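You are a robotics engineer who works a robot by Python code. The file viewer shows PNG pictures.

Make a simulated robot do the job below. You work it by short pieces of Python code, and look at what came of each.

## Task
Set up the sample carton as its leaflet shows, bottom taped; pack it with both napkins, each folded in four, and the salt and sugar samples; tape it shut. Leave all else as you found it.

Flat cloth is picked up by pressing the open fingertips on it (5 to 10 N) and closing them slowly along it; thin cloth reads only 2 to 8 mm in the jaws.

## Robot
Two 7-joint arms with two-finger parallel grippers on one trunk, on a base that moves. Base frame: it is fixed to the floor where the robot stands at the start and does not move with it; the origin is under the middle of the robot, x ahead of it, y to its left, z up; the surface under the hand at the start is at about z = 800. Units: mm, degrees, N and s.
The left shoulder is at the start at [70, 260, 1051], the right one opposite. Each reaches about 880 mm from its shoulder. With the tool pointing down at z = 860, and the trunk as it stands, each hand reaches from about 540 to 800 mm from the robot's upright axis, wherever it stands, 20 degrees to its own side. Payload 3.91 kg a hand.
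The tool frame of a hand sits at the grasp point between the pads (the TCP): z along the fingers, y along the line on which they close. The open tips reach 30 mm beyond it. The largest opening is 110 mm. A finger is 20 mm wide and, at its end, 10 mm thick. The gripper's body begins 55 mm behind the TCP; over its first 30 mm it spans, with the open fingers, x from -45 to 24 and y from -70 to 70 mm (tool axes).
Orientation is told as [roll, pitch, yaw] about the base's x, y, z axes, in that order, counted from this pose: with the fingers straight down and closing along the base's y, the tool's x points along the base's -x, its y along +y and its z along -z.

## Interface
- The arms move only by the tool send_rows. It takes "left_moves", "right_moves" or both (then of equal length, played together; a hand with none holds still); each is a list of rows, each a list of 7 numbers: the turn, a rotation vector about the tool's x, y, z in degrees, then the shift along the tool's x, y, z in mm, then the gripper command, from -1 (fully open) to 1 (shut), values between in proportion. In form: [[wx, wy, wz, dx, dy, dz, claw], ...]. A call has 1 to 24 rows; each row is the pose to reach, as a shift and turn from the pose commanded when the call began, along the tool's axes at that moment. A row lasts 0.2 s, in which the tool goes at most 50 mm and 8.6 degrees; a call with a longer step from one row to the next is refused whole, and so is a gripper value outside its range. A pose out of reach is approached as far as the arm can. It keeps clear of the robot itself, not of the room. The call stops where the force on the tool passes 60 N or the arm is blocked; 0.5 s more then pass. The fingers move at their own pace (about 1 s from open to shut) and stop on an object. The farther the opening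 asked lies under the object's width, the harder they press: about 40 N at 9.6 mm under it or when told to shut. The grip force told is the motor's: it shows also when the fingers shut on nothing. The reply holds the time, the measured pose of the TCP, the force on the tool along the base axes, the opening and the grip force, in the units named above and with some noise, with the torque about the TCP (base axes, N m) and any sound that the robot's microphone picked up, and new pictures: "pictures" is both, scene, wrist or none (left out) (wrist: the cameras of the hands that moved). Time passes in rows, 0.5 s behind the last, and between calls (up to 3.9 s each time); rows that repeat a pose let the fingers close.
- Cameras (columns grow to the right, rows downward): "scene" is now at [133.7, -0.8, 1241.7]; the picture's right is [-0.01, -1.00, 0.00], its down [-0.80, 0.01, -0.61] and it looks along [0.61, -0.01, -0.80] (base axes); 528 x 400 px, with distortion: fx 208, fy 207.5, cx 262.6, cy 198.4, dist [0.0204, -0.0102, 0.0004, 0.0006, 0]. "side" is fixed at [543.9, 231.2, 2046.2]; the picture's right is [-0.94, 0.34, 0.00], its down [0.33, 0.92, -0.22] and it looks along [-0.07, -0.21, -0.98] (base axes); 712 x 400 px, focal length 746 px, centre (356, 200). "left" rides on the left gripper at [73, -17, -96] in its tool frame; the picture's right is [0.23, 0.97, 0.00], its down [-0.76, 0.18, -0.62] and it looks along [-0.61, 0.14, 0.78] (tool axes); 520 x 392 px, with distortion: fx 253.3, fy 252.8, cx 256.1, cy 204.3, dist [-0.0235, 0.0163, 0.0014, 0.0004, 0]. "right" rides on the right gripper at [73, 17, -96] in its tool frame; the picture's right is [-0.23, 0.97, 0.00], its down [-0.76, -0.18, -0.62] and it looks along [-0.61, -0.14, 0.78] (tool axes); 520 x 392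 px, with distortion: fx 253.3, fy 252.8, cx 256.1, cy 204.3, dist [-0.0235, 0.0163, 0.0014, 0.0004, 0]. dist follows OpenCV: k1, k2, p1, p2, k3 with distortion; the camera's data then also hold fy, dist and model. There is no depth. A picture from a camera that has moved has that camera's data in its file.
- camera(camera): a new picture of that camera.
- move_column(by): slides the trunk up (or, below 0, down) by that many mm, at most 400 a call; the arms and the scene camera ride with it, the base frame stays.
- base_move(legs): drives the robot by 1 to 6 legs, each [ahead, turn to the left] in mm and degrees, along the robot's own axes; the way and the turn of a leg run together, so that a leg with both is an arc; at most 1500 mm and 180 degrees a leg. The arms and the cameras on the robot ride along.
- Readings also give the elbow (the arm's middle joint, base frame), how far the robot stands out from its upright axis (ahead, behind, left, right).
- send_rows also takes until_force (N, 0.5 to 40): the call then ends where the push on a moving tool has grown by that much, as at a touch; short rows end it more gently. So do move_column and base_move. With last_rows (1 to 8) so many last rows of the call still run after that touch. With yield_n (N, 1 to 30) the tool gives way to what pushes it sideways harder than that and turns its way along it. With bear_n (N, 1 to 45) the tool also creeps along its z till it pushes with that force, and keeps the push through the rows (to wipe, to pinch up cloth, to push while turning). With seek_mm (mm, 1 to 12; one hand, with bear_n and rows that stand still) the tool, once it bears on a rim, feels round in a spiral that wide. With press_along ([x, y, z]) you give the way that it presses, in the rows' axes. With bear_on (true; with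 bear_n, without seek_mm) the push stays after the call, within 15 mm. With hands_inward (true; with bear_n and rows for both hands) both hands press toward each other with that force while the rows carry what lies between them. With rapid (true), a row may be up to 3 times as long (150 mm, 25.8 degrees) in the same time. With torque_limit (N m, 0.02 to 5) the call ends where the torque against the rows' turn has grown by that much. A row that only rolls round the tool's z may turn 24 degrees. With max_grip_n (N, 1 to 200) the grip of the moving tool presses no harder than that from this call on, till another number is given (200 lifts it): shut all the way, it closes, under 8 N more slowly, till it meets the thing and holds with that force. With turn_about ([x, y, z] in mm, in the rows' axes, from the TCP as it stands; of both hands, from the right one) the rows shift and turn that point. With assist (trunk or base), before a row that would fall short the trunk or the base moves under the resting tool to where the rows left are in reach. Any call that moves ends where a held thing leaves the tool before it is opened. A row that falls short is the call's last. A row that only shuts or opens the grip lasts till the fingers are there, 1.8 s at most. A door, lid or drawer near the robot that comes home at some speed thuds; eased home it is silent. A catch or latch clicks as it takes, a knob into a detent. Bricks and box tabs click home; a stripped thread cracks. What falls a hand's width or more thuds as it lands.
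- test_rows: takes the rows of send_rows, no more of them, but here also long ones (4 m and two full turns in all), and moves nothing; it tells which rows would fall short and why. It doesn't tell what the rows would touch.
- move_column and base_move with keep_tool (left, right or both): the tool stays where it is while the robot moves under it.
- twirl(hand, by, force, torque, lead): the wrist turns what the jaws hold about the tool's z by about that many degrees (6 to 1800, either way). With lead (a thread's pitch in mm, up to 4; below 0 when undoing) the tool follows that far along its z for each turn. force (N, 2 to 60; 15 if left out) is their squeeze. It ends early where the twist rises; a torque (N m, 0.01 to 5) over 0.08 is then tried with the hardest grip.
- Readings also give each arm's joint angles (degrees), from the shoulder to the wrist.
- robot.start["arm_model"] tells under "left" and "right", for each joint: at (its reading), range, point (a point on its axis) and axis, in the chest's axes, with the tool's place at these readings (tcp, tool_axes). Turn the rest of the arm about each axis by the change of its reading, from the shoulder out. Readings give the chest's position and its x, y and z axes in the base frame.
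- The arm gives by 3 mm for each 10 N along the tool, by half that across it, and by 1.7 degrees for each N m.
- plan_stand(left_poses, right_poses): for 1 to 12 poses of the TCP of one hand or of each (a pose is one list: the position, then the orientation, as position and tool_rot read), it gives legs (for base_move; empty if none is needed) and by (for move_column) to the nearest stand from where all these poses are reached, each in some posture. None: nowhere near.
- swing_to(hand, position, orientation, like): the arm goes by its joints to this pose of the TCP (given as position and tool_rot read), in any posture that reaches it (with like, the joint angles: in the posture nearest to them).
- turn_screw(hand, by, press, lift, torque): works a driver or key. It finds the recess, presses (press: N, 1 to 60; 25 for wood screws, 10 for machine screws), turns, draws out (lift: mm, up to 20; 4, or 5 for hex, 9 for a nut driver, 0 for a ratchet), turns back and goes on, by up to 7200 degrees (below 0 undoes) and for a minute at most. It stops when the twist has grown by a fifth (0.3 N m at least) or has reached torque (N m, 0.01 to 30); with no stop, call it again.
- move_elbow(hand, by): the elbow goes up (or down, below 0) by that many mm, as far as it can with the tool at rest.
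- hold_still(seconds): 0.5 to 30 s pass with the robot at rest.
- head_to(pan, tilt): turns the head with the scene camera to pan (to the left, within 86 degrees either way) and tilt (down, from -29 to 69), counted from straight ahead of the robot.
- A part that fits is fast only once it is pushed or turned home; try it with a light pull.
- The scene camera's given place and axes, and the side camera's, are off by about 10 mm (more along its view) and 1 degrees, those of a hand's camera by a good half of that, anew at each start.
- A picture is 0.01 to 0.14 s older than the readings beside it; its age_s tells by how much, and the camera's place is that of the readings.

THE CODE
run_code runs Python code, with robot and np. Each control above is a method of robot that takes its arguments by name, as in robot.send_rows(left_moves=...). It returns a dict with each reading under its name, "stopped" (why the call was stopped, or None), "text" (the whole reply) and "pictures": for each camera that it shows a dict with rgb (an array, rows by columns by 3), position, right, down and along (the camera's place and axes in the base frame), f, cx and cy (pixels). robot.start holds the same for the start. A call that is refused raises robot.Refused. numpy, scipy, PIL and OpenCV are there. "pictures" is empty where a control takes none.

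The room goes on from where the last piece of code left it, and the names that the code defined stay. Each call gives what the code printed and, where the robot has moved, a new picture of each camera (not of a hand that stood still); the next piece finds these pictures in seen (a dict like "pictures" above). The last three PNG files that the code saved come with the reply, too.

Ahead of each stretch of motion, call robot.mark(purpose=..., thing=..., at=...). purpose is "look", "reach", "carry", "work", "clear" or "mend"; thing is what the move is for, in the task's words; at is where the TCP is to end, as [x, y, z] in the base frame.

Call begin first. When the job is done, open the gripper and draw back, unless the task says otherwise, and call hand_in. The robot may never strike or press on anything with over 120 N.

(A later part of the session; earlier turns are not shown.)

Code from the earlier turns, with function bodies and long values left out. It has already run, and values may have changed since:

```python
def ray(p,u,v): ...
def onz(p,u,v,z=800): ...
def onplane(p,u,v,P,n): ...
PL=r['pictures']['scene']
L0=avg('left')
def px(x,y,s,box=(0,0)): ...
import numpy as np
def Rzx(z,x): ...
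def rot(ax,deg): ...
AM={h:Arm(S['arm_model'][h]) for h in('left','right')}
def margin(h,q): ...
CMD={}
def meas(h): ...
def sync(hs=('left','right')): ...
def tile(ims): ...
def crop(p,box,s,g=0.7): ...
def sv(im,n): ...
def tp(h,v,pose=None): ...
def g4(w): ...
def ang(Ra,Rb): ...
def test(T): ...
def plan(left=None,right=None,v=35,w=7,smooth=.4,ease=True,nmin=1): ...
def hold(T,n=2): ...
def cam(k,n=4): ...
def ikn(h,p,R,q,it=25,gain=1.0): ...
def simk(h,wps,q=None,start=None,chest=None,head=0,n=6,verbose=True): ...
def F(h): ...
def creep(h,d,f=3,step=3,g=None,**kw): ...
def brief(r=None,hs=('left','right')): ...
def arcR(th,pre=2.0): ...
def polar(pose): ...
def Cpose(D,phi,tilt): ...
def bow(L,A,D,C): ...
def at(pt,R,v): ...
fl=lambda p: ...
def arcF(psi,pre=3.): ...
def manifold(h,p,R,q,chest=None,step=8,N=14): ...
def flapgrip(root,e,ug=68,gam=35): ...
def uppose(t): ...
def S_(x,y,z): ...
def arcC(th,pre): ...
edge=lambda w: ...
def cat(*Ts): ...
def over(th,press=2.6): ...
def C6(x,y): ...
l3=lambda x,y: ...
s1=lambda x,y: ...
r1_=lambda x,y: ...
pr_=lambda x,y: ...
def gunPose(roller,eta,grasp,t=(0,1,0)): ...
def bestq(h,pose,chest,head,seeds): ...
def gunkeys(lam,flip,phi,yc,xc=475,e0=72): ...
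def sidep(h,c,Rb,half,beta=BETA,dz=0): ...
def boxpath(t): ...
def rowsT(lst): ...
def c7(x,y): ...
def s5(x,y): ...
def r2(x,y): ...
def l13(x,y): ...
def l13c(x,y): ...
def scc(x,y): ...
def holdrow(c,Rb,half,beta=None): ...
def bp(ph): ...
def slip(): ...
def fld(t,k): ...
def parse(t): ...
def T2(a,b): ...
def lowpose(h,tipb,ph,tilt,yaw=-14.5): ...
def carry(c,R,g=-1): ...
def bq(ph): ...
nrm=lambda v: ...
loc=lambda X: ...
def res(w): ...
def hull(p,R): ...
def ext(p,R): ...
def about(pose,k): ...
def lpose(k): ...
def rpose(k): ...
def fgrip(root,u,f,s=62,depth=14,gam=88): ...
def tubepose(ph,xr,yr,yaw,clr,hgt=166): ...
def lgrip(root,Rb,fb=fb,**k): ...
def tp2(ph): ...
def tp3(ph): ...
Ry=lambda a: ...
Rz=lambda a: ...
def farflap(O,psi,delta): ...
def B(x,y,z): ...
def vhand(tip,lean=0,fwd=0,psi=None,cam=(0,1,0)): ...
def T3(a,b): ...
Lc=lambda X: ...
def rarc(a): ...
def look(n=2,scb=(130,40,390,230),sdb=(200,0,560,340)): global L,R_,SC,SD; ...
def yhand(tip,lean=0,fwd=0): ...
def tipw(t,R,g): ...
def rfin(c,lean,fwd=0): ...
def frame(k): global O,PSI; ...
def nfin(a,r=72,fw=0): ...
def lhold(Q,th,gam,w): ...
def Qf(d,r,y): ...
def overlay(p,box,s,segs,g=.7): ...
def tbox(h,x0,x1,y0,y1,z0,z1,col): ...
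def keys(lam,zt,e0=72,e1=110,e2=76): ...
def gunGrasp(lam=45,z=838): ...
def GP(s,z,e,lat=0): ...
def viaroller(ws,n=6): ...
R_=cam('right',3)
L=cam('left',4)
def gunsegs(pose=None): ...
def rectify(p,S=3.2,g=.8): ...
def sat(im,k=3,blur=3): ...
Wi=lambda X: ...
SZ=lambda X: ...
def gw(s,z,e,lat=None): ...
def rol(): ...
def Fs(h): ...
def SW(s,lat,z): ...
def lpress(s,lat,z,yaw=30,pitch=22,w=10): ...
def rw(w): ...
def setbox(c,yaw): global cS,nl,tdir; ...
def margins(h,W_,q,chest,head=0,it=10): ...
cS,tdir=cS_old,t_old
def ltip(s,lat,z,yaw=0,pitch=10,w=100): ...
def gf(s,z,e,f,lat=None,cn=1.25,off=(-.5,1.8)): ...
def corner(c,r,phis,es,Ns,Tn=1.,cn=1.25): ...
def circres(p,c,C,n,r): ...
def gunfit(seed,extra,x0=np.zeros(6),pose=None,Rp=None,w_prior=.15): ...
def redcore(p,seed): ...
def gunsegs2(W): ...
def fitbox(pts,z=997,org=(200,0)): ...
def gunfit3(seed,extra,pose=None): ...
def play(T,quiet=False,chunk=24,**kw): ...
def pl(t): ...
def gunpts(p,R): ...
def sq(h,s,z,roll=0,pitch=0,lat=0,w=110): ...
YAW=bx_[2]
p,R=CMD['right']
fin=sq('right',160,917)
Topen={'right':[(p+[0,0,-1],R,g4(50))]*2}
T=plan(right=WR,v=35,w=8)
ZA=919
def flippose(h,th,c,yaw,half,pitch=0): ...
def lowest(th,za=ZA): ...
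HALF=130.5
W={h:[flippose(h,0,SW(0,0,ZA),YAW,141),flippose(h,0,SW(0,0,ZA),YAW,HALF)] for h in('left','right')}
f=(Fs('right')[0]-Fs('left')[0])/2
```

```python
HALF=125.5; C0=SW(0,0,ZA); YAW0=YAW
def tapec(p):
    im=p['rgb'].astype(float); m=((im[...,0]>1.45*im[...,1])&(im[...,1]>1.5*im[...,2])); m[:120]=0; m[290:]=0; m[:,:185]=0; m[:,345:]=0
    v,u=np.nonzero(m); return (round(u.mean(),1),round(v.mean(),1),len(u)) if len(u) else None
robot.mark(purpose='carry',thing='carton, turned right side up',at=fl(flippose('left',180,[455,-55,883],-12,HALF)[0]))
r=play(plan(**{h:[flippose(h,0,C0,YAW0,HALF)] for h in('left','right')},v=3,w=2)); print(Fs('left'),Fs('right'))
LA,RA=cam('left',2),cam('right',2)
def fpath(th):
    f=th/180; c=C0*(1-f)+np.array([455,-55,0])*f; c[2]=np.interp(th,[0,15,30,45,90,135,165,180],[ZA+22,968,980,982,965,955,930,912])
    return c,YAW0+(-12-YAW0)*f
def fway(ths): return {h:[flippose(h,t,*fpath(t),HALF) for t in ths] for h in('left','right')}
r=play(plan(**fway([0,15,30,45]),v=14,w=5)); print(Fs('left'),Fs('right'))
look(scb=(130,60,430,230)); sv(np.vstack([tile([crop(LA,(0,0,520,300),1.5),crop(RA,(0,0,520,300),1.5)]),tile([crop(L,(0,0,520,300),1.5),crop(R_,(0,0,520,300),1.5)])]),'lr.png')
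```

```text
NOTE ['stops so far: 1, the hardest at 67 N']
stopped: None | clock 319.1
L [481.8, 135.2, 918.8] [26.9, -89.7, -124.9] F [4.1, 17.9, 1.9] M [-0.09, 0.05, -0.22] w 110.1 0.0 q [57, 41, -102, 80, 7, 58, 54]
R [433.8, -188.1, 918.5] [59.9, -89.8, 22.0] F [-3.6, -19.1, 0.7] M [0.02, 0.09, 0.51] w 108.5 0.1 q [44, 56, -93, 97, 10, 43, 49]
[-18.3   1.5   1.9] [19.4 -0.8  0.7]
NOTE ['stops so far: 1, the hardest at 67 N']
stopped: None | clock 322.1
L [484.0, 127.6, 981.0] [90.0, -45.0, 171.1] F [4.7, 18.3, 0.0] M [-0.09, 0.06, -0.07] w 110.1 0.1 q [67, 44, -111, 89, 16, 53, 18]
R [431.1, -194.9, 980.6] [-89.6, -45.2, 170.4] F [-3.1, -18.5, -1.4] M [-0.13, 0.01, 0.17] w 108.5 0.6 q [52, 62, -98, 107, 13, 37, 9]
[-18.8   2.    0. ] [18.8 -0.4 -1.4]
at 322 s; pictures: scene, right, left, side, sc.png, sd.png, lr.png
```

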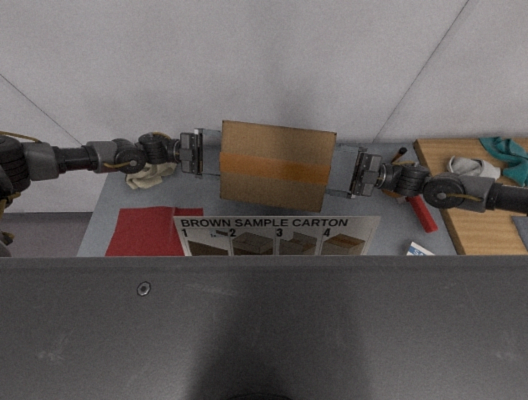

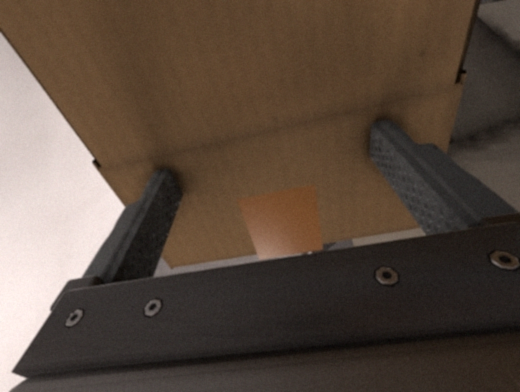

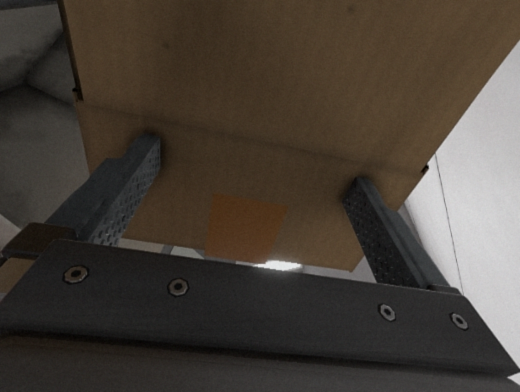

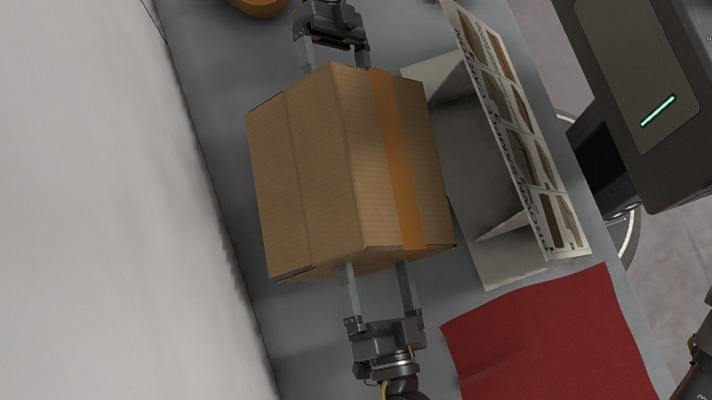

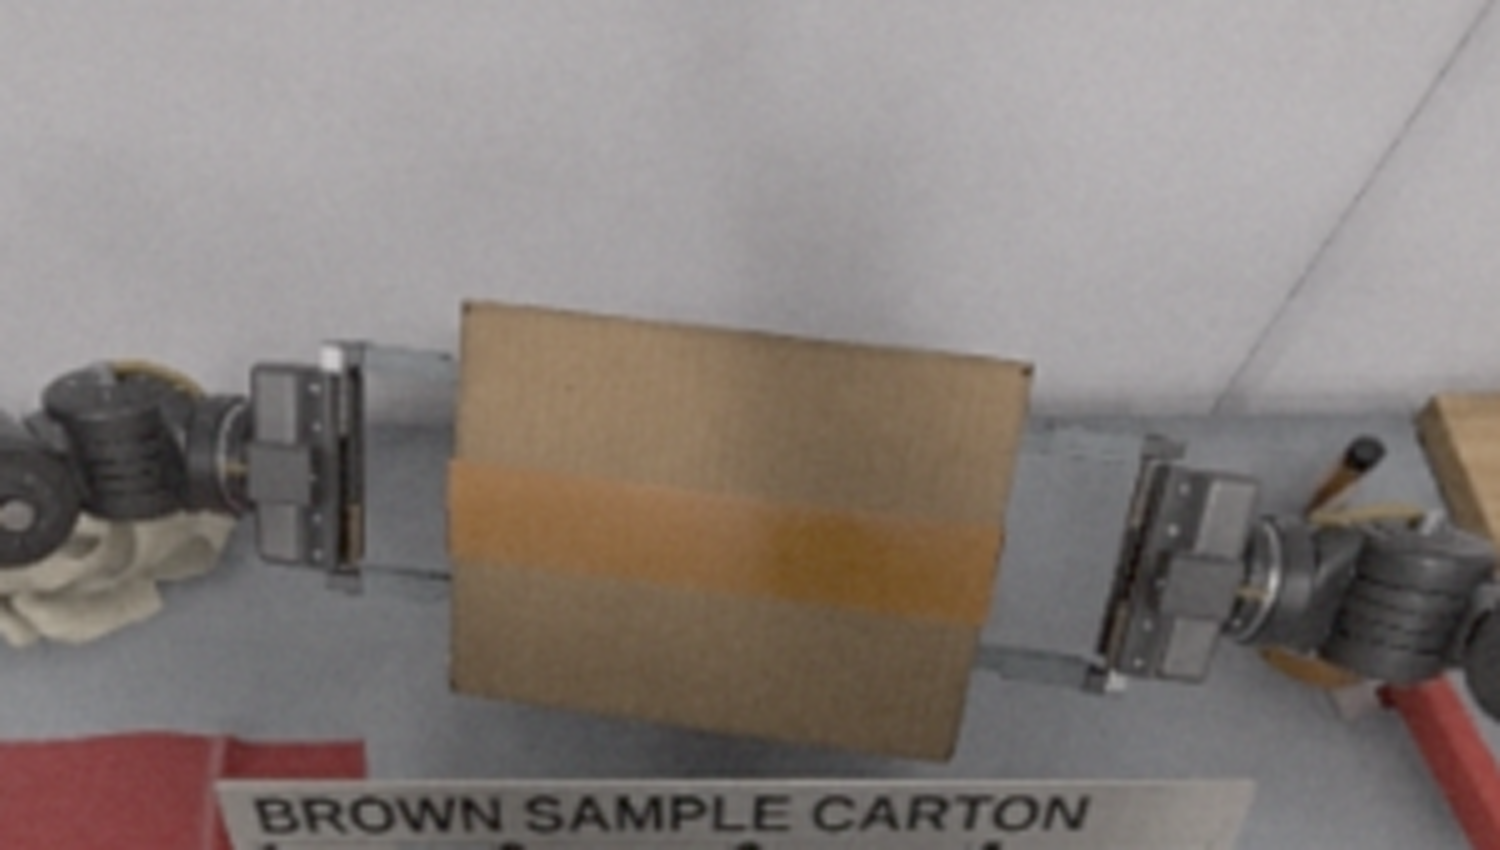

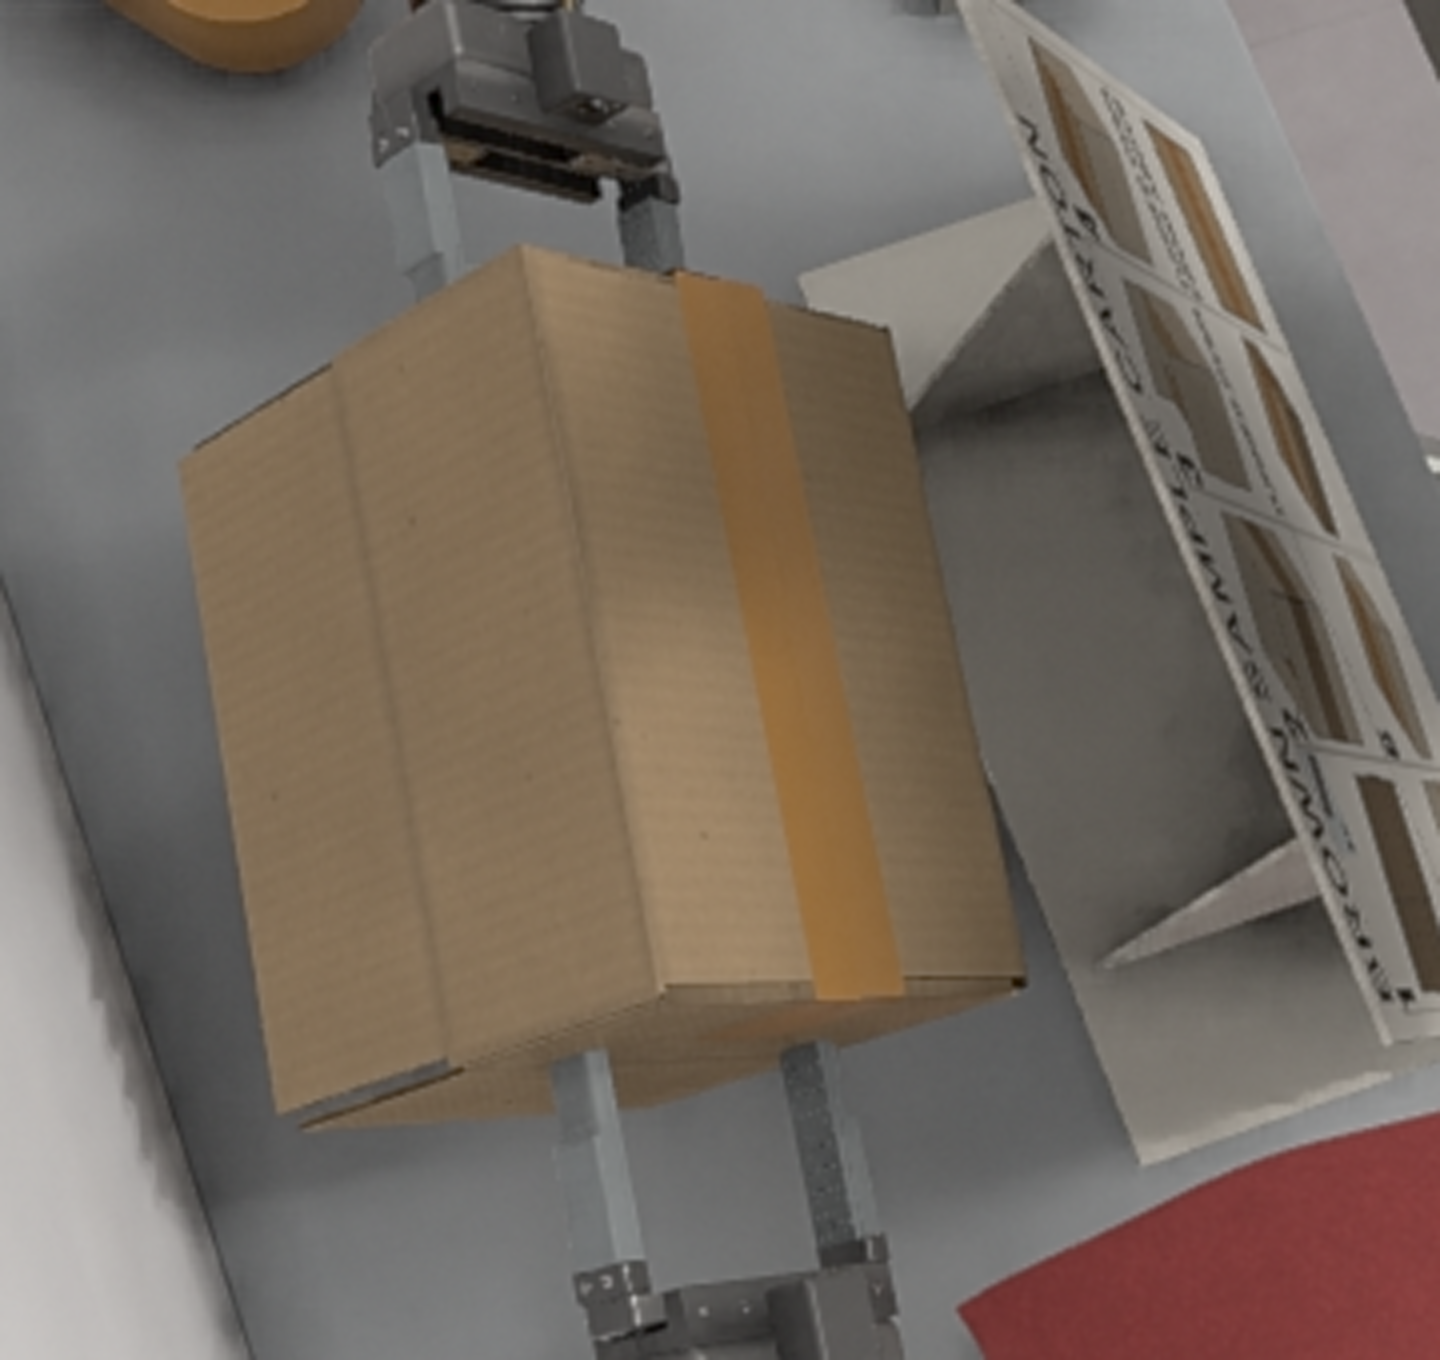

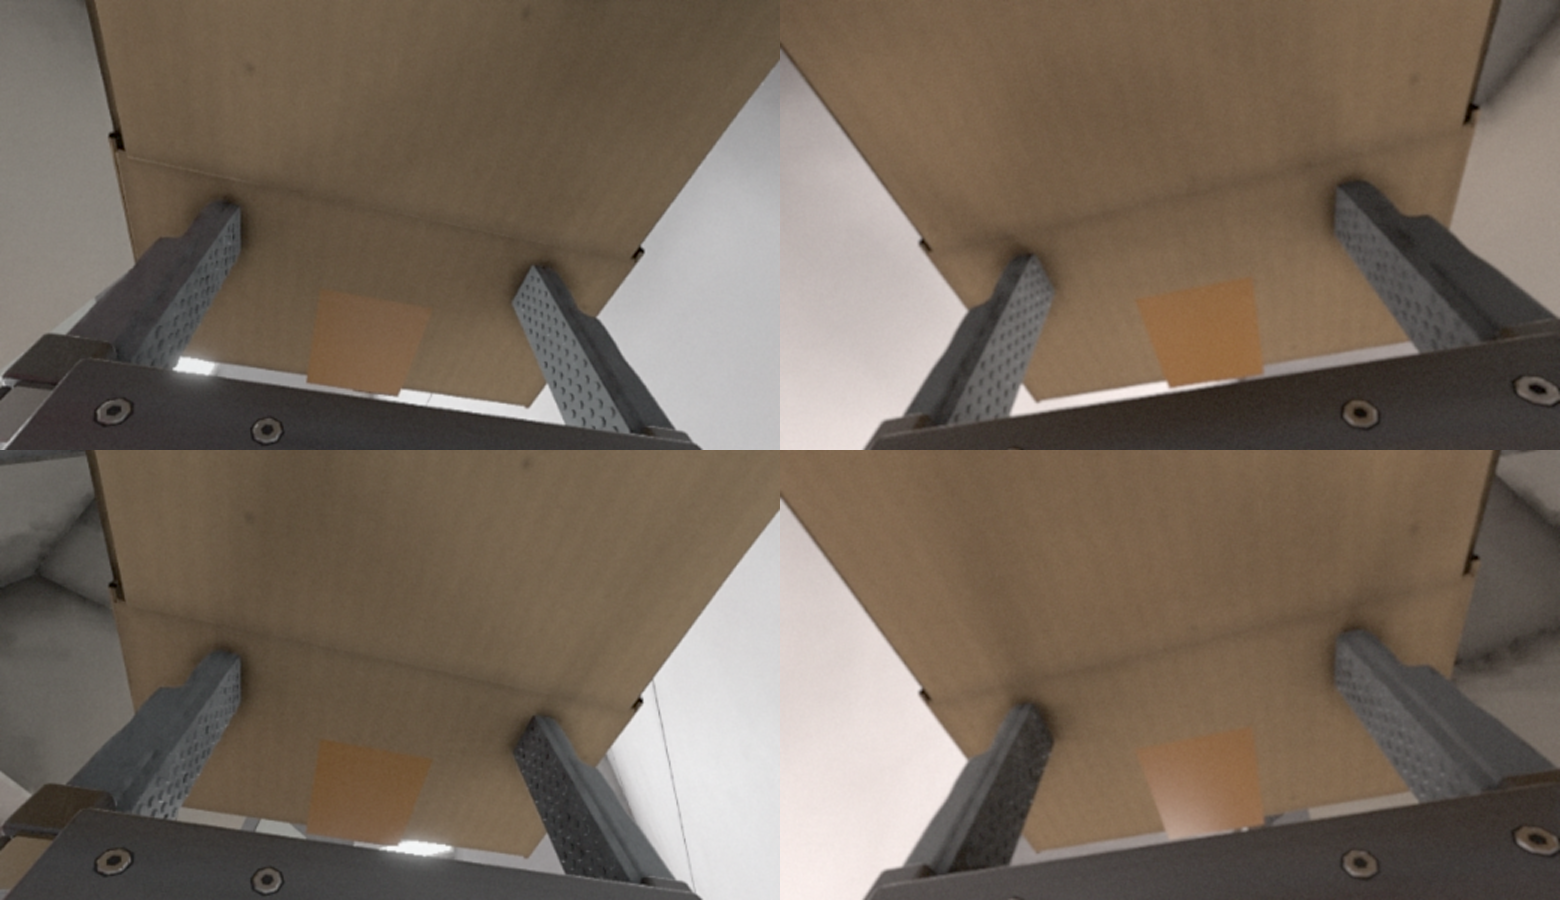

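```python
W=fway([60,90,120,150,165,180])
for h in W: W[h].append(flippose(h,180,[455,-55,888],-12,HALF))
T=plan(**W,v=16,w=6.5); print(len(T['left'])); t_=test(T)
if 'every row' in t_['text']:
    r=play(T); print(Fs('left'),Fs('right'))
    if not r['stopped']:
        T=plan(**{h:[flippose(h,180,[455,-55,879.5],-12,HALF)] for h in('left','right')},v=3,w=2)
        r=play(T); print(Fs('left'),Fs('right'))
look(scb=(130,60,430,230))
```

```text
24
TEST 24 rows: every row is in reach
NOTE ['stops so far: 1, the hardest at 67 N']
stopped: None | clock 327.4
L [488.7, 105.2, 887.3] [3.4, 89.7, 81.2] F [4.2, 17.9, -1.0] M [0.04, -0.11, -0.55] w 110.1 0.0 q [60, 28, -125, 63, 47, 61, -99]
R [421.8, -214.6, 886.4] [-118.3, 89.8, 139.5] F [-2.4, -18.4, -0.4] M [0.06, 0.13, 0.16] w 108.3 0.3 q [49, 54, -114, 91, 34, 43, -124]
[-18.3   1.6  -1. ] [18.6  0.3 -0.4]
NOTE ['stops so far: 1, the hardest at 67 N']
stopped: None | clock 328.7
L [488.5, 105.7, 880.5] [-23.0, 89.9, 54.8] F [4.6, 19.6, 1.9] M [-0.06, -0.04, -0.56] w 110.1 0.0 q [58, 28, -124, 60, 47, 62, -99]
R [421.5, -214.1, 881.3] [-164.4, 89.6, 93.4] F [-3.2, -18.3, 8.4] M [0.16, 0.21, 0.12] w 108.3 0.4 q [48, 53, -113, 90, 35, 44, -123]
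[-20.1   1.7   1.9] [18.6 -0.5  8.4]
at 329 s; pictures: scene, right, left, side, sc.png, sd.png
```

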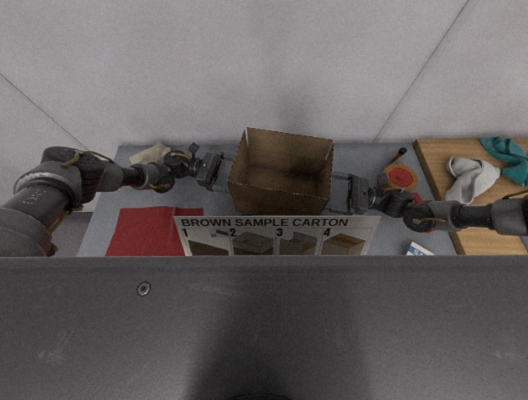

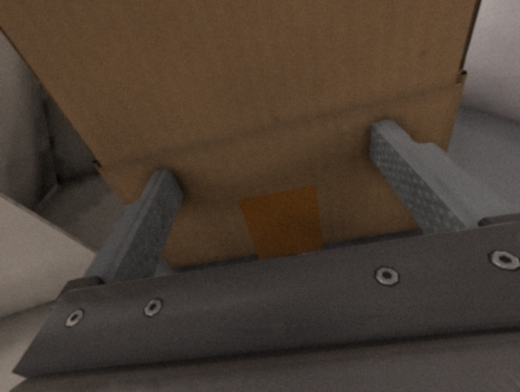

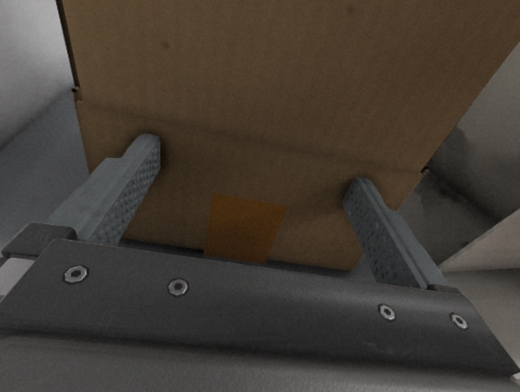

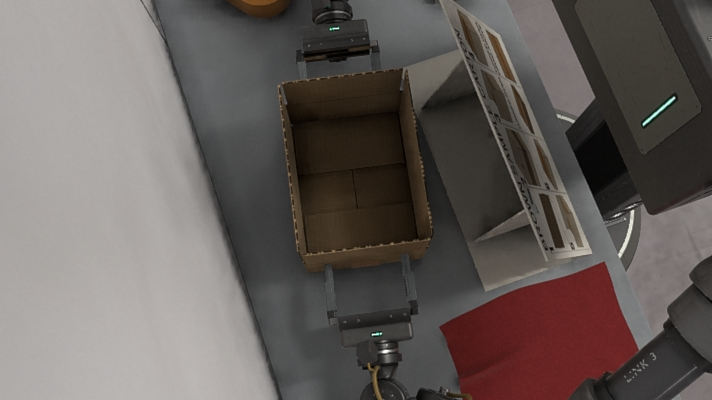

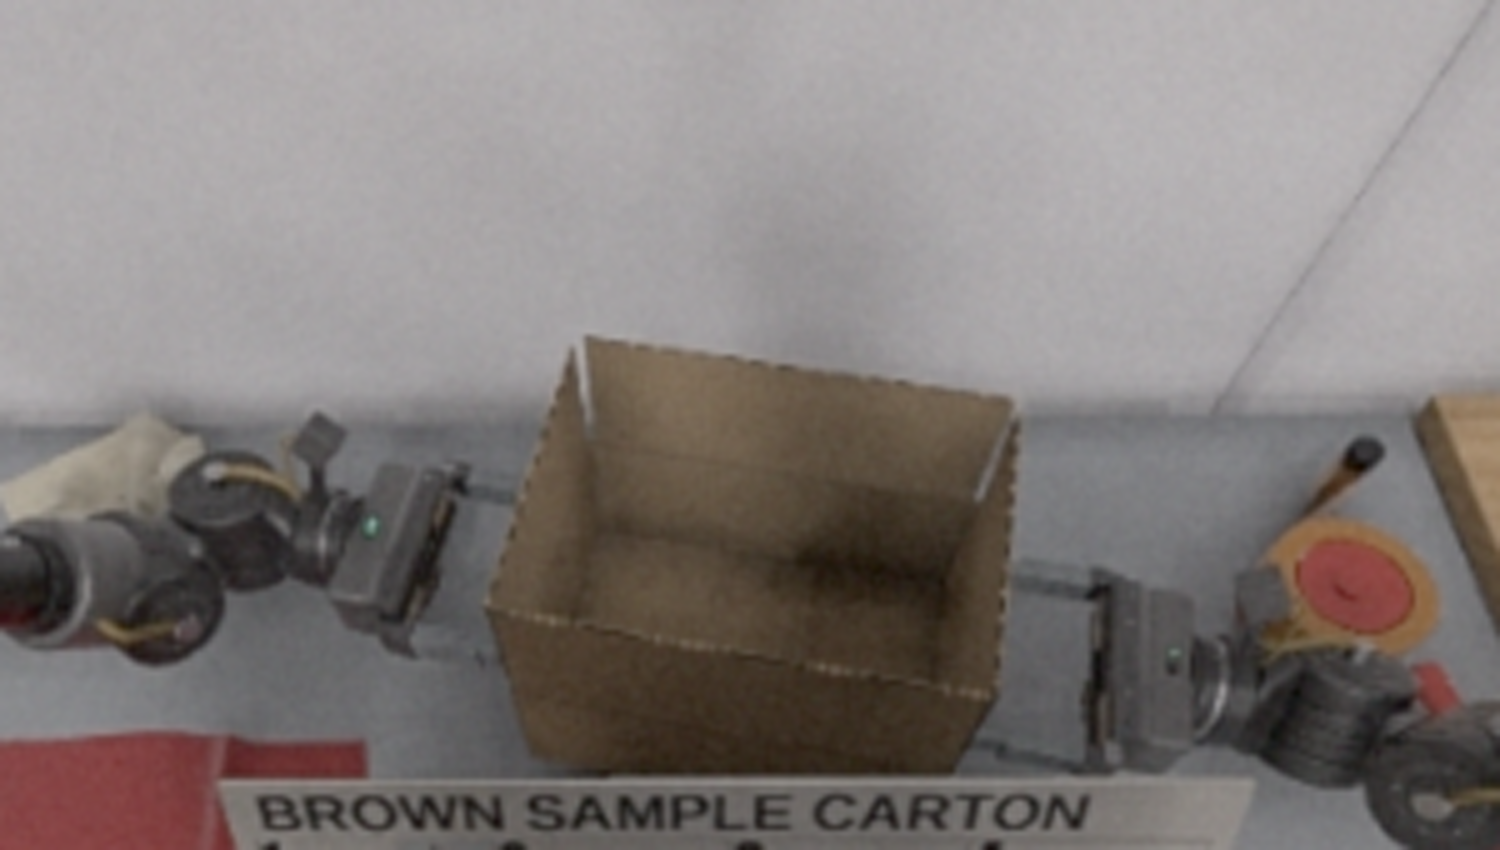

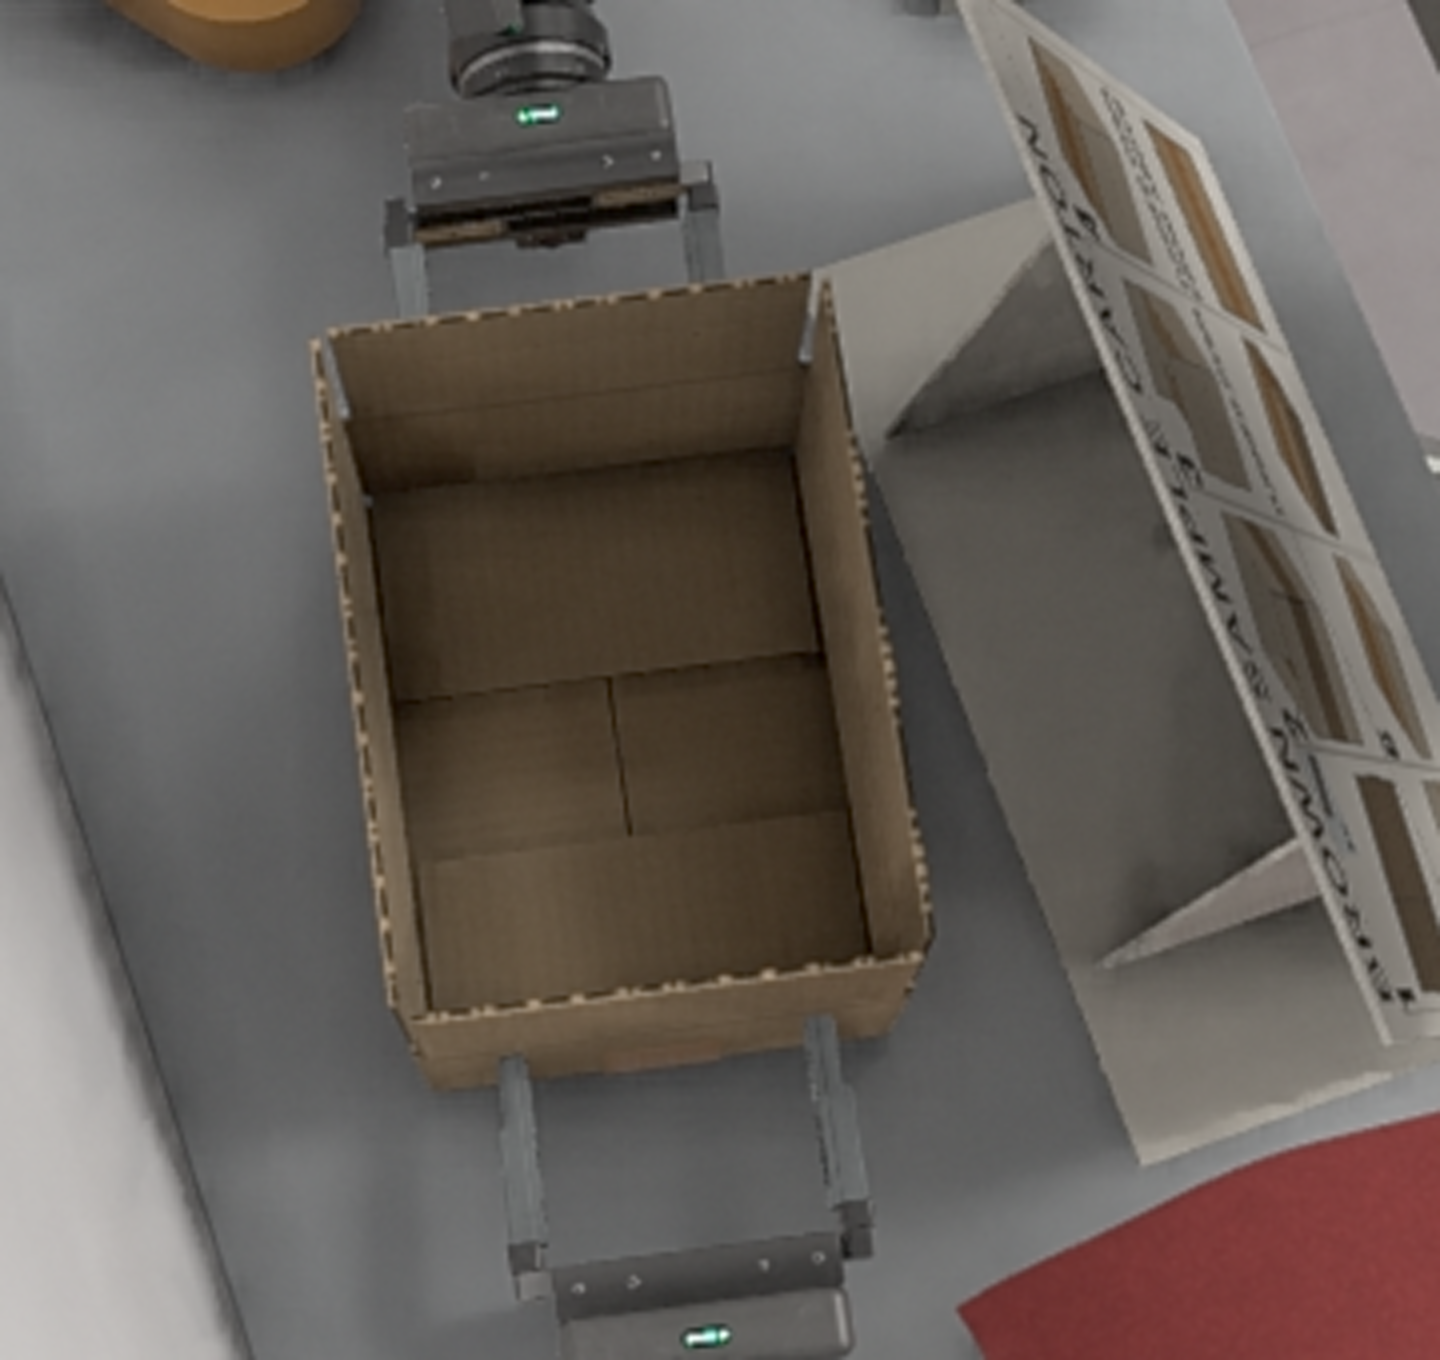

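```python
SDm=cam('side',8)
sv(crop(SDm,(420,0,712,400),3.5,.55),'sd.png')
sv(crop(PL,(0,60,420,400),3.5),'a.png')
sv(crop(L0,(0,0,520,392),2.5),'b.png')
print(robot.start.keys())
```

```text
dict_keys(['stopped', 'text', 'clock', 'left_position', 'left_tool_rot', 'left_wrist_force', 'left_moment', 'left_gripper_width', 'left_finger_force', 'left_joint angles', 'left_elbow', 'right_position', 'right_tool_rot', 'right_wrist_force', 'right_moment', 'right_gripper_width', 'right_finger_force', 'right_joint angles', 'right_elbow', 'trunk travel left (down, up)', 'robot x, y, heading', 'stands out', 'chest position', 'chest axes', 'head pan, tilt', 'pictures', 'arm_model'])
at 329 s; pictures: sd.png, a.png, b.png
```

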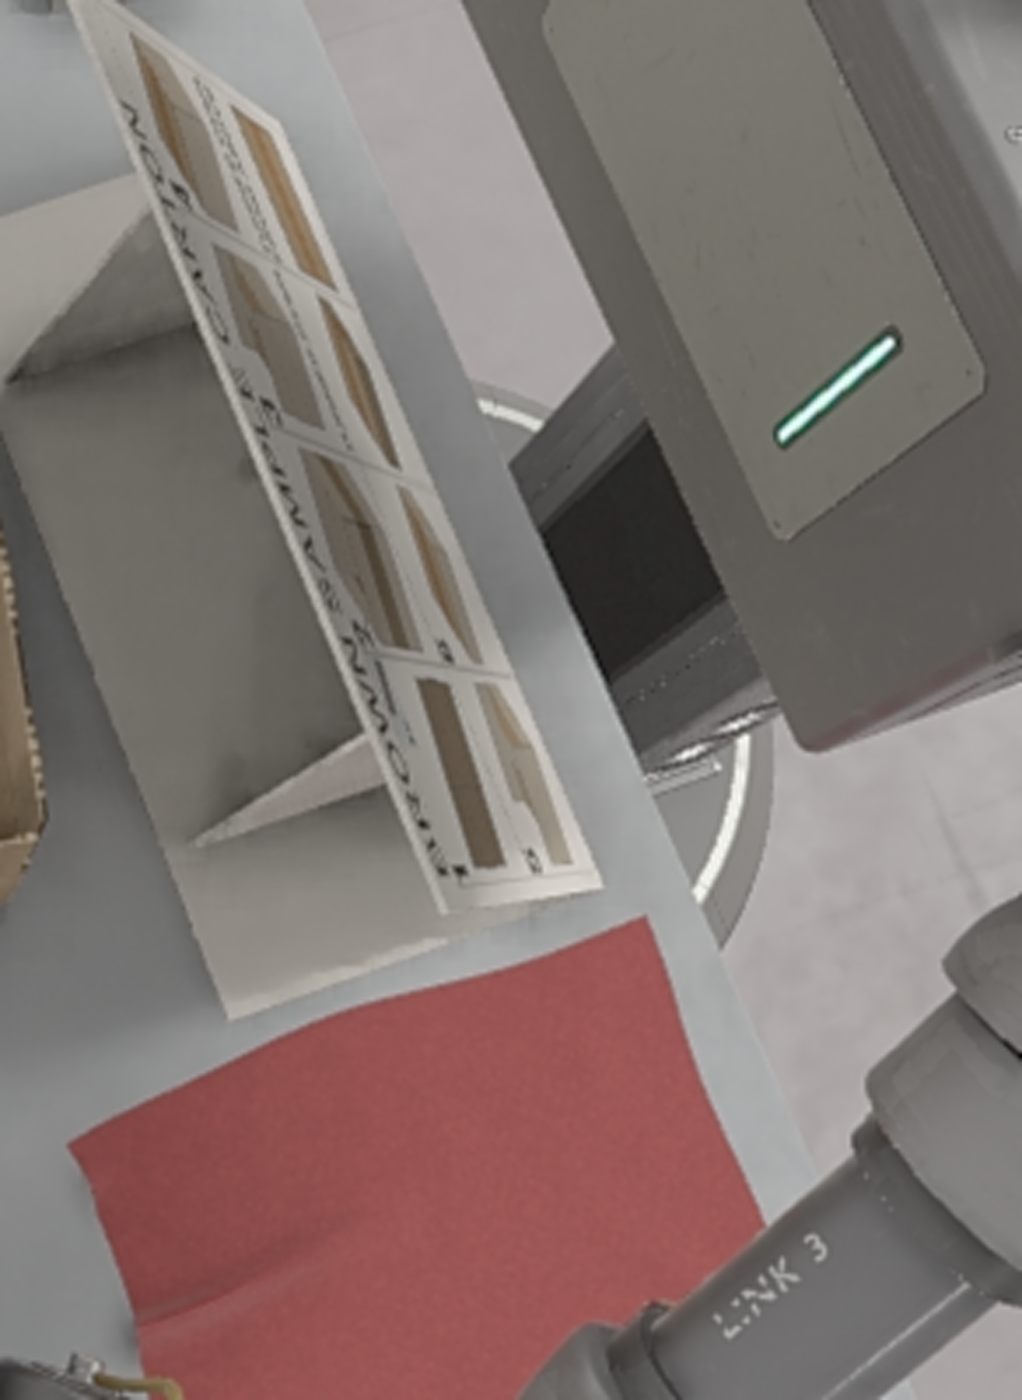

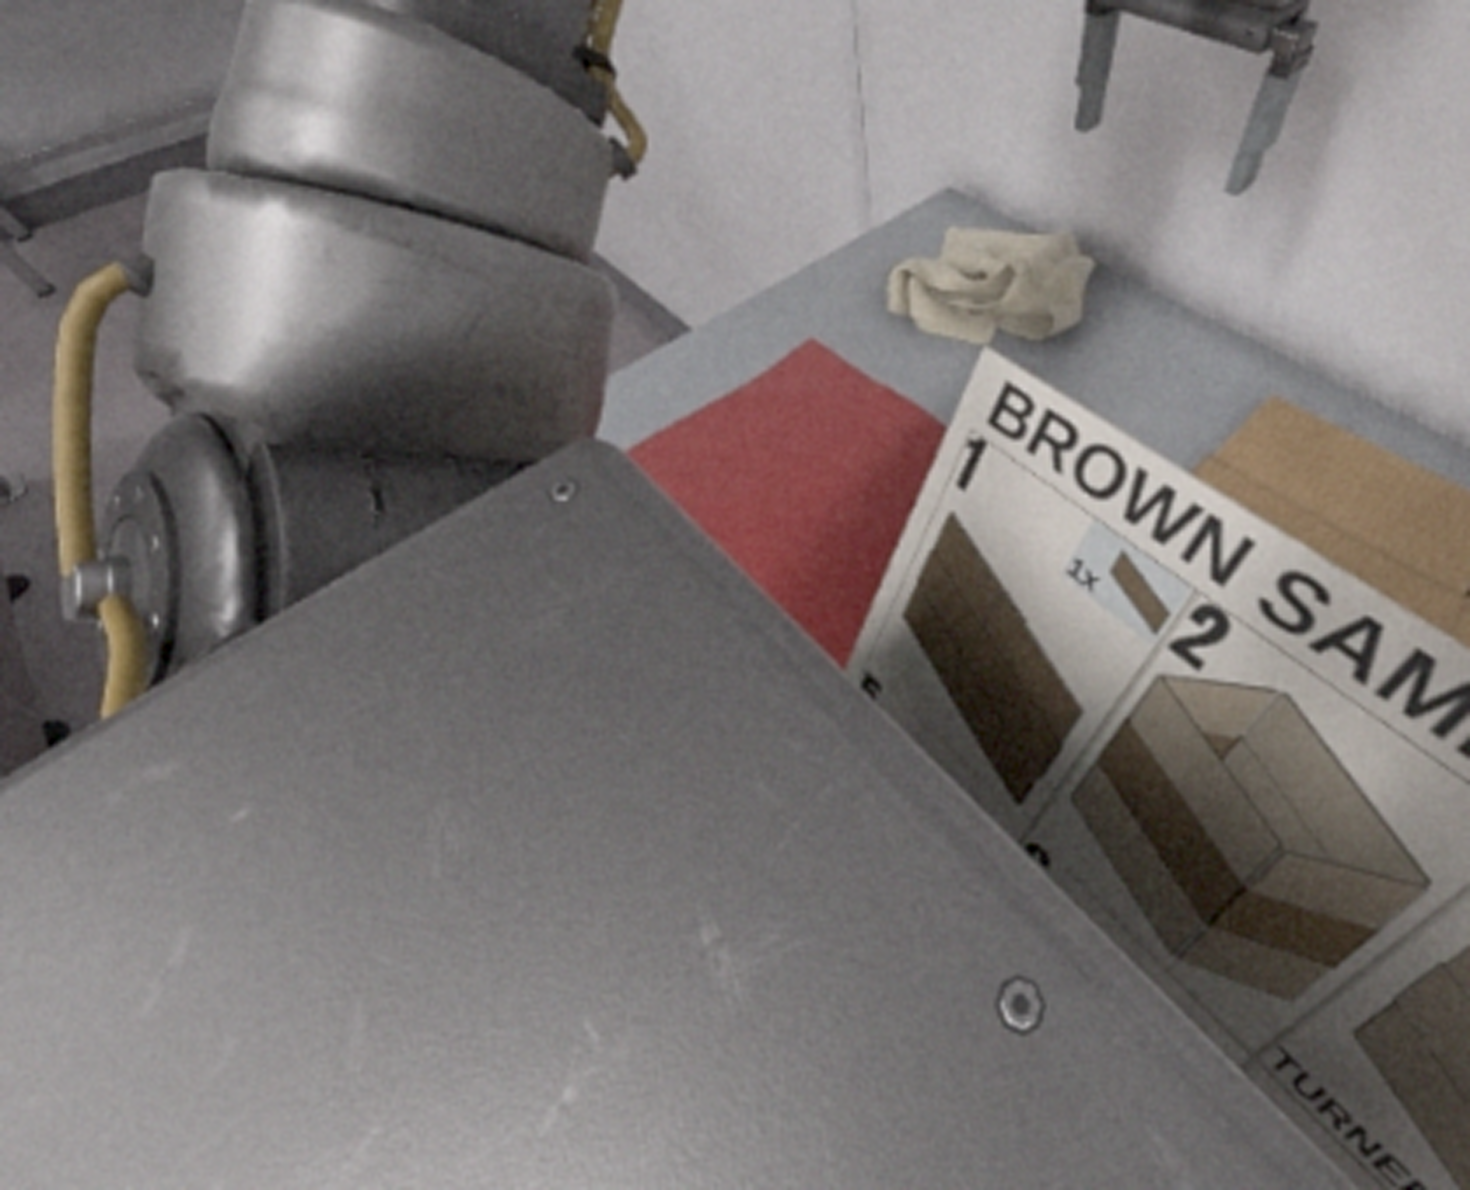

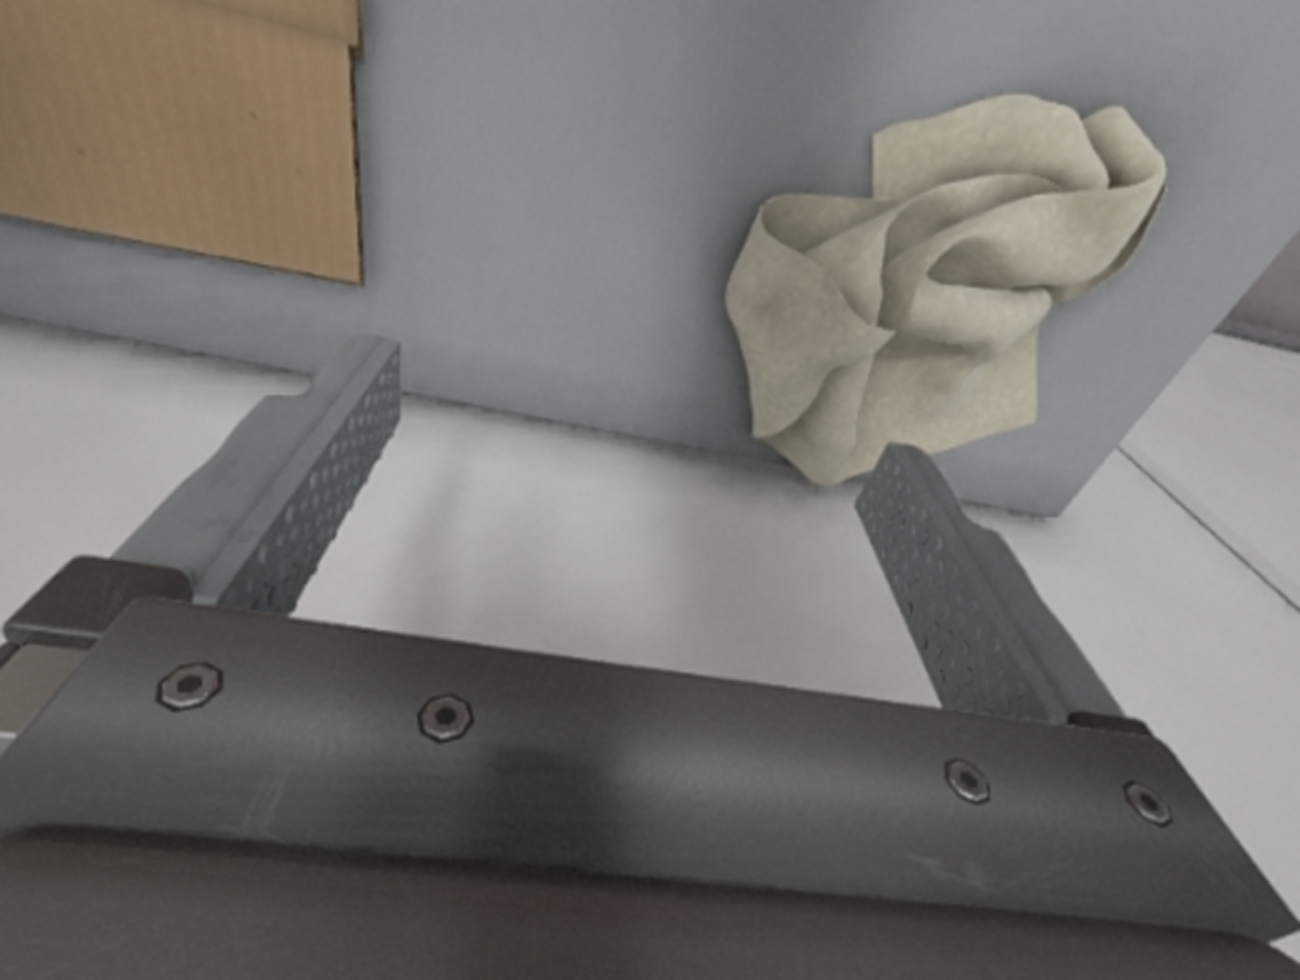

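```python
def hdir(x,y):
    o,r=ray(SDm,*px(x,y,3.5,(420,0))); return o[:2],nrm(r[:2])
o,dR=hdir(560,405); o,dL=hdir(700,690)
for xf in(0,-40,-80,-120): print(xf,(o+dR*(xf-o[0])/dR[0]).round(),(o+dL*(xf-o[0])/dL[0]).round())
print('red',[onz(SDm,*px(x,y,3.5,(420,0)),801).round().tolist() for x,y in((68,1143),(647,915),(140,1325))])
def LEAFD(X):
    X=np.array(X,float); a=np.array([110,800.]); b=np.array([268,1062.]); t=np.clip(((X[[0,2]]-a)@(b-a))/((b-a)@(b-a)),0,1); c=a+t*(b-a)
    return float(np.hypot(np.linalg.norm(X[[0,2]]-c),max(0,X[1]-184,-237-X[1])))
def pinch(tip,jaw=0,tilt=0,cam=(0,1,0),w=60,lean=0):
    R=Rz(jaw)@rot([1,0,0],lean)@rot([0,1,0],-tilt)@Rzx([0,0,-1],cam); return np.array(tip,float)-30*R[:,2],R,g4(w)
def armcheck(h,W_,q,chest,head=0):
    Rc=rot([0,0,1],head); chest=np.array(chest,float)
    for w in W_:
        for _ in range(3): q,e=ikn(h,Rc.T@(w[0]-chest),Rc.T@w[1],q,it=10)
        pts=AM[h].fk(q)[2]@Rc.T+chest
        seg=np.vstack([np.linspace(pts[i],pts[i+1],6) for i in(2,3,4)]+[np.linspace(pts[5],w[0]-60*w[1][:,2],6)])
        print(' ',h[0],w[0].round(),'err',round(e),'marg',round(margin(h,q)),q.round().astype(int).tolist(),'el',pts[3].round(),'leaf',round(min(LEAFD(x) for x in seg)),'xmax',round(seg[:,0].max()))
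    return q
qs=np.array([105,35,-100,105,-65,45,-65.])
for base in((-140,260),(-170,300)):
    print(base); ch=[*base,1279]
    armcheck('right',[pinch((380,240,800)),pinch((480,280,950),tilt=15),pinch((270,280,810),tilt=40),pinch((600,260,800),tilt=20),pinch((560,340,1130),tilt=20),pinch((465,0,815),jaw=-12),pinch((450,-90,815),jaw=-12)],qs,ch)
    armcheck('left',[pinch((380,470,800),cam=(0,-1,0)),pinch((480,510,950),tilt=15,cam=(0,-1,0)),pinch((270,510,810),tilt=40,cam=(0,-1,0)),pinch((640,500,800),tilt=20,cam=(0,-1,0))],qs,ch)
```

```text
0 [  0. -68.] [  0. 103.]
-40 [-40. -91.] [-40.  94.]
-80 [ -80. -113.] [-80.  84.]
-120 [-120. -136.] [-120.   74.]
red [[403.0, 211.0, 801.0], [103.0, 204.0, 801.0], [402.0, 300.0, 801.0]]
(-140, 260)
  r [380. 240. 830.] err 0 marg 20 [80, -3, -114, 70, -64, -2, -106] el [ 298.   46. 1198.] leaf 111 xmax 382
  r [472. 280. 979.] err 0 marg 15 [97, -8, -115, 67, -65, 1, -103] el [ 299.   82. 1309.] leaf 200 xmax 457
  r [251. 280. 833.] err 19 marg 3 [77, -20, -131, 103, -81, -51, -44] el [ 264.  151. 1180.] leaf 87 xmax 264
  r [590. 260. 828.] err 25 marg 3 [74, -20, -144, 17, -38, 18, -115] el [ 258.  146. 1157.] leaf 82 xmax 569
  r [ 550.  340. 1158.] err 38 marg 3 [116, -20, -131, 48, -57, 33, -104] el [ 252.  151. 1411.] leaf 332 xmax 529
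  r [465.   0. 845.] err 0 marg 22 [82, 21, -115, 64, -62, 5, -123] el [ 287. -113. 1218.] leaf 144 xmax 465
  r [450. -90. 845.] err 0 marg 23 [82, 32, -115, 67, -61, 5, -130] el [ 261. -177. 1222.] leaf 134 xmax 450
  l [380. 470. 830.] err 0 marg 22 [81, 24, -114, 87, -62, -7, -117] el [ 280.  649. 1209.] leaf 310 xmax 389
  l [472. 510. 979.] err 0 marg 22 [98, 30, -115, 91, -62, -6, -119] el [ 270.  685. 1316.] leaf 370 xmax 457
  l [251. 510. 833.] err 0 marg 10 [75, 25, -137, 128, -67, -82, -71] el [ 264.  660. 1164.] leaf 308 xmax 264
  l [630. 500. 828.] err 12 marg 3 [71, -3, -144, 6, -34, 33, -132] el [ 277.  481. 1131.] leaf 305 xmax 609
(-170, 300)
  r [380. 240. 830.] err 0 marg 20 [80, 1, -114, 66, -64, 0, -113] el [ 271.   60. 1200.] leaf 102 xmax 380
  r [472. 280. 979.] err 0 marg 19 [96, -4, -114, 63, -65, 2, -110] el [ 275.   95. 1304.] leaf 200 xmax 457
  r [251. 280. 833.] err 1 marg 3 [80, -20, -137, 105, -81, -51, -39] el [ 238.  189. 1194.] leaf 96 xmax 238
  r [590. 260. 828.] err 39 marg 3 [76, -16, -144, 20, -37, 21, -115] el [ 242.  160. 1166.] leaf 86 xmax 569
  r [ 550.  340. 1158.] err 14 marg 3 [116, -20, -144, 45, -43, 40, -99] el [ 225.  186. 1410.] leaf 339 xmax 529
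  r [465.   0. 845.] err 0 marg 23 [82, 20, -118, 51, -61, 12, -132] el [ 259.  -63. 1214.] leaf 131 xmax 465
  r [450. -90. 845.] err 0 marg 25 [82, 29, -119, 53, -59, 13, -139] el [ 239. -120. 1218.] leaf 124 xmax 450
  l [380. 470. 830.] err 0 marg 23 [81, 16, -115, 77, -61, -2, -118] el [ 264.  640. 1209.] leaf 308 xmax 383
  l [472. 510. 979.] err 0 marg 22 [98, 22, -115, 82, -62, -3, -119] el [ 259.  677. 1314.] leaf 370 xmax 457
  l [251. 510. 833.] err 0 marg 20 [60, 37, -108, 124, -52, -79, -114] el [ 172.  763. 1109.] leaf 326 xmax 212
  l [630. 500. 828.] err 39 marg 3 [77, -2, -144, 21, -29, 25, -123] el [ 261.  530. 1167.] leaf 346 xmax 609
at 329 s; pictures: none, as the robot has not moved
```

```python
def marg2(h,W_,chest,head):
    Rc=rot([0,0,1],head); chest=np.array(chest,float); out=[]
    for w in W_:
        m,q=bestq(h,w,chest,head,[qs,np.array([75,25,-120,125,-65,-60,-70.]),np.array([60,40,-100,110,-50,-50,-110.]),np.array([75,5,-115,50,-55,10,-115.])]); out.append(round(m))
    return out
Rset=[pinch((380,240,800)),pinch((540,280,950),tilt=15),pinch((335,280,810),tilt=30),pinch((600,300,800),tilt=20),pinch((520,250,1130),tilt=20),pinch((465,0,815),jaw=-12),pinch((450,-90,815),jaw=-12)]
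Lset=[pinch((380,470,800),cam=(0,-1,0)),pinch((540,510,950),tilt=15,cam=(0,-1,0)),pinch((335,510,810),tilt=30,cam=(0,-1,0)),pinch((640,500,800),tilt=25,cam=(0,-1,0)),pinch((520,520,1130),tilt=20,cam=(0,-1,0)),pinch((400,280,810),cam=(-1,0,0))]
for b in((-50,250,12),(-80,260,12),(-70,220,16),(-70,150,24),(-50,60,32)):
    for cz in(1200,1279):
        print(b,cz,'R',marg2('right',Rset,[b[0],b[1],cz],b[2]),'L',marg2('left',Lset,[b[0],b[1],cz],b[2]))
```

```text
(-50, 250, 12) 1200 R [21, 20, -8, 20, 19, 18, 16] L [21, 22, 9, 30, 21, -6]
(-50, 250, 12) 1279 R [21, 20, -3, 22, 20, 21, 21] L [22, 23, 21, 25, 22, -24]
(-80, 260, 12) 1200 R [21, 20, 4, 21, 19, 18, 17] L [22, 22, 15, 23, 21, -19]
(-80, 260, 12) 1279 R [21, 20, 7, 25, 19, 22, 22] L [22, 24, 25, 14, 22, -35]
(-70, 220, 16) 1200 R [21, 19, 3, 20, 18, 18, 16] L [22, 23, 16, 20, 22, -25]
(-70, 220, 16) 1279 R [21, 19, 4, 23, 19, 21, 21] L [22, 25, 27, 3, 23, -41]
(-70, 150, 24) 1200 R [21, 18, 3, 19, 17, 17, 15] L [22, 26, 25, -13, 24, -50]
(-70, 150, 24) 1279 R [21, 18, 4, 21, 18, 21, 21] L [24, 25, 23, -33, 25, -67]
(-50, 60, 32) 1200 R [21, 18, -5, 17, 16, 18, 13] L [24, 15, 19, -40, 17, -75]
(-50, 60, 32) 1279 R [21, 18, -2, 19, 18, 21, 20] L [23, 14, 12, -59, 22, -92]
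at 329 s; pictures: none, as the robot has not moved
```

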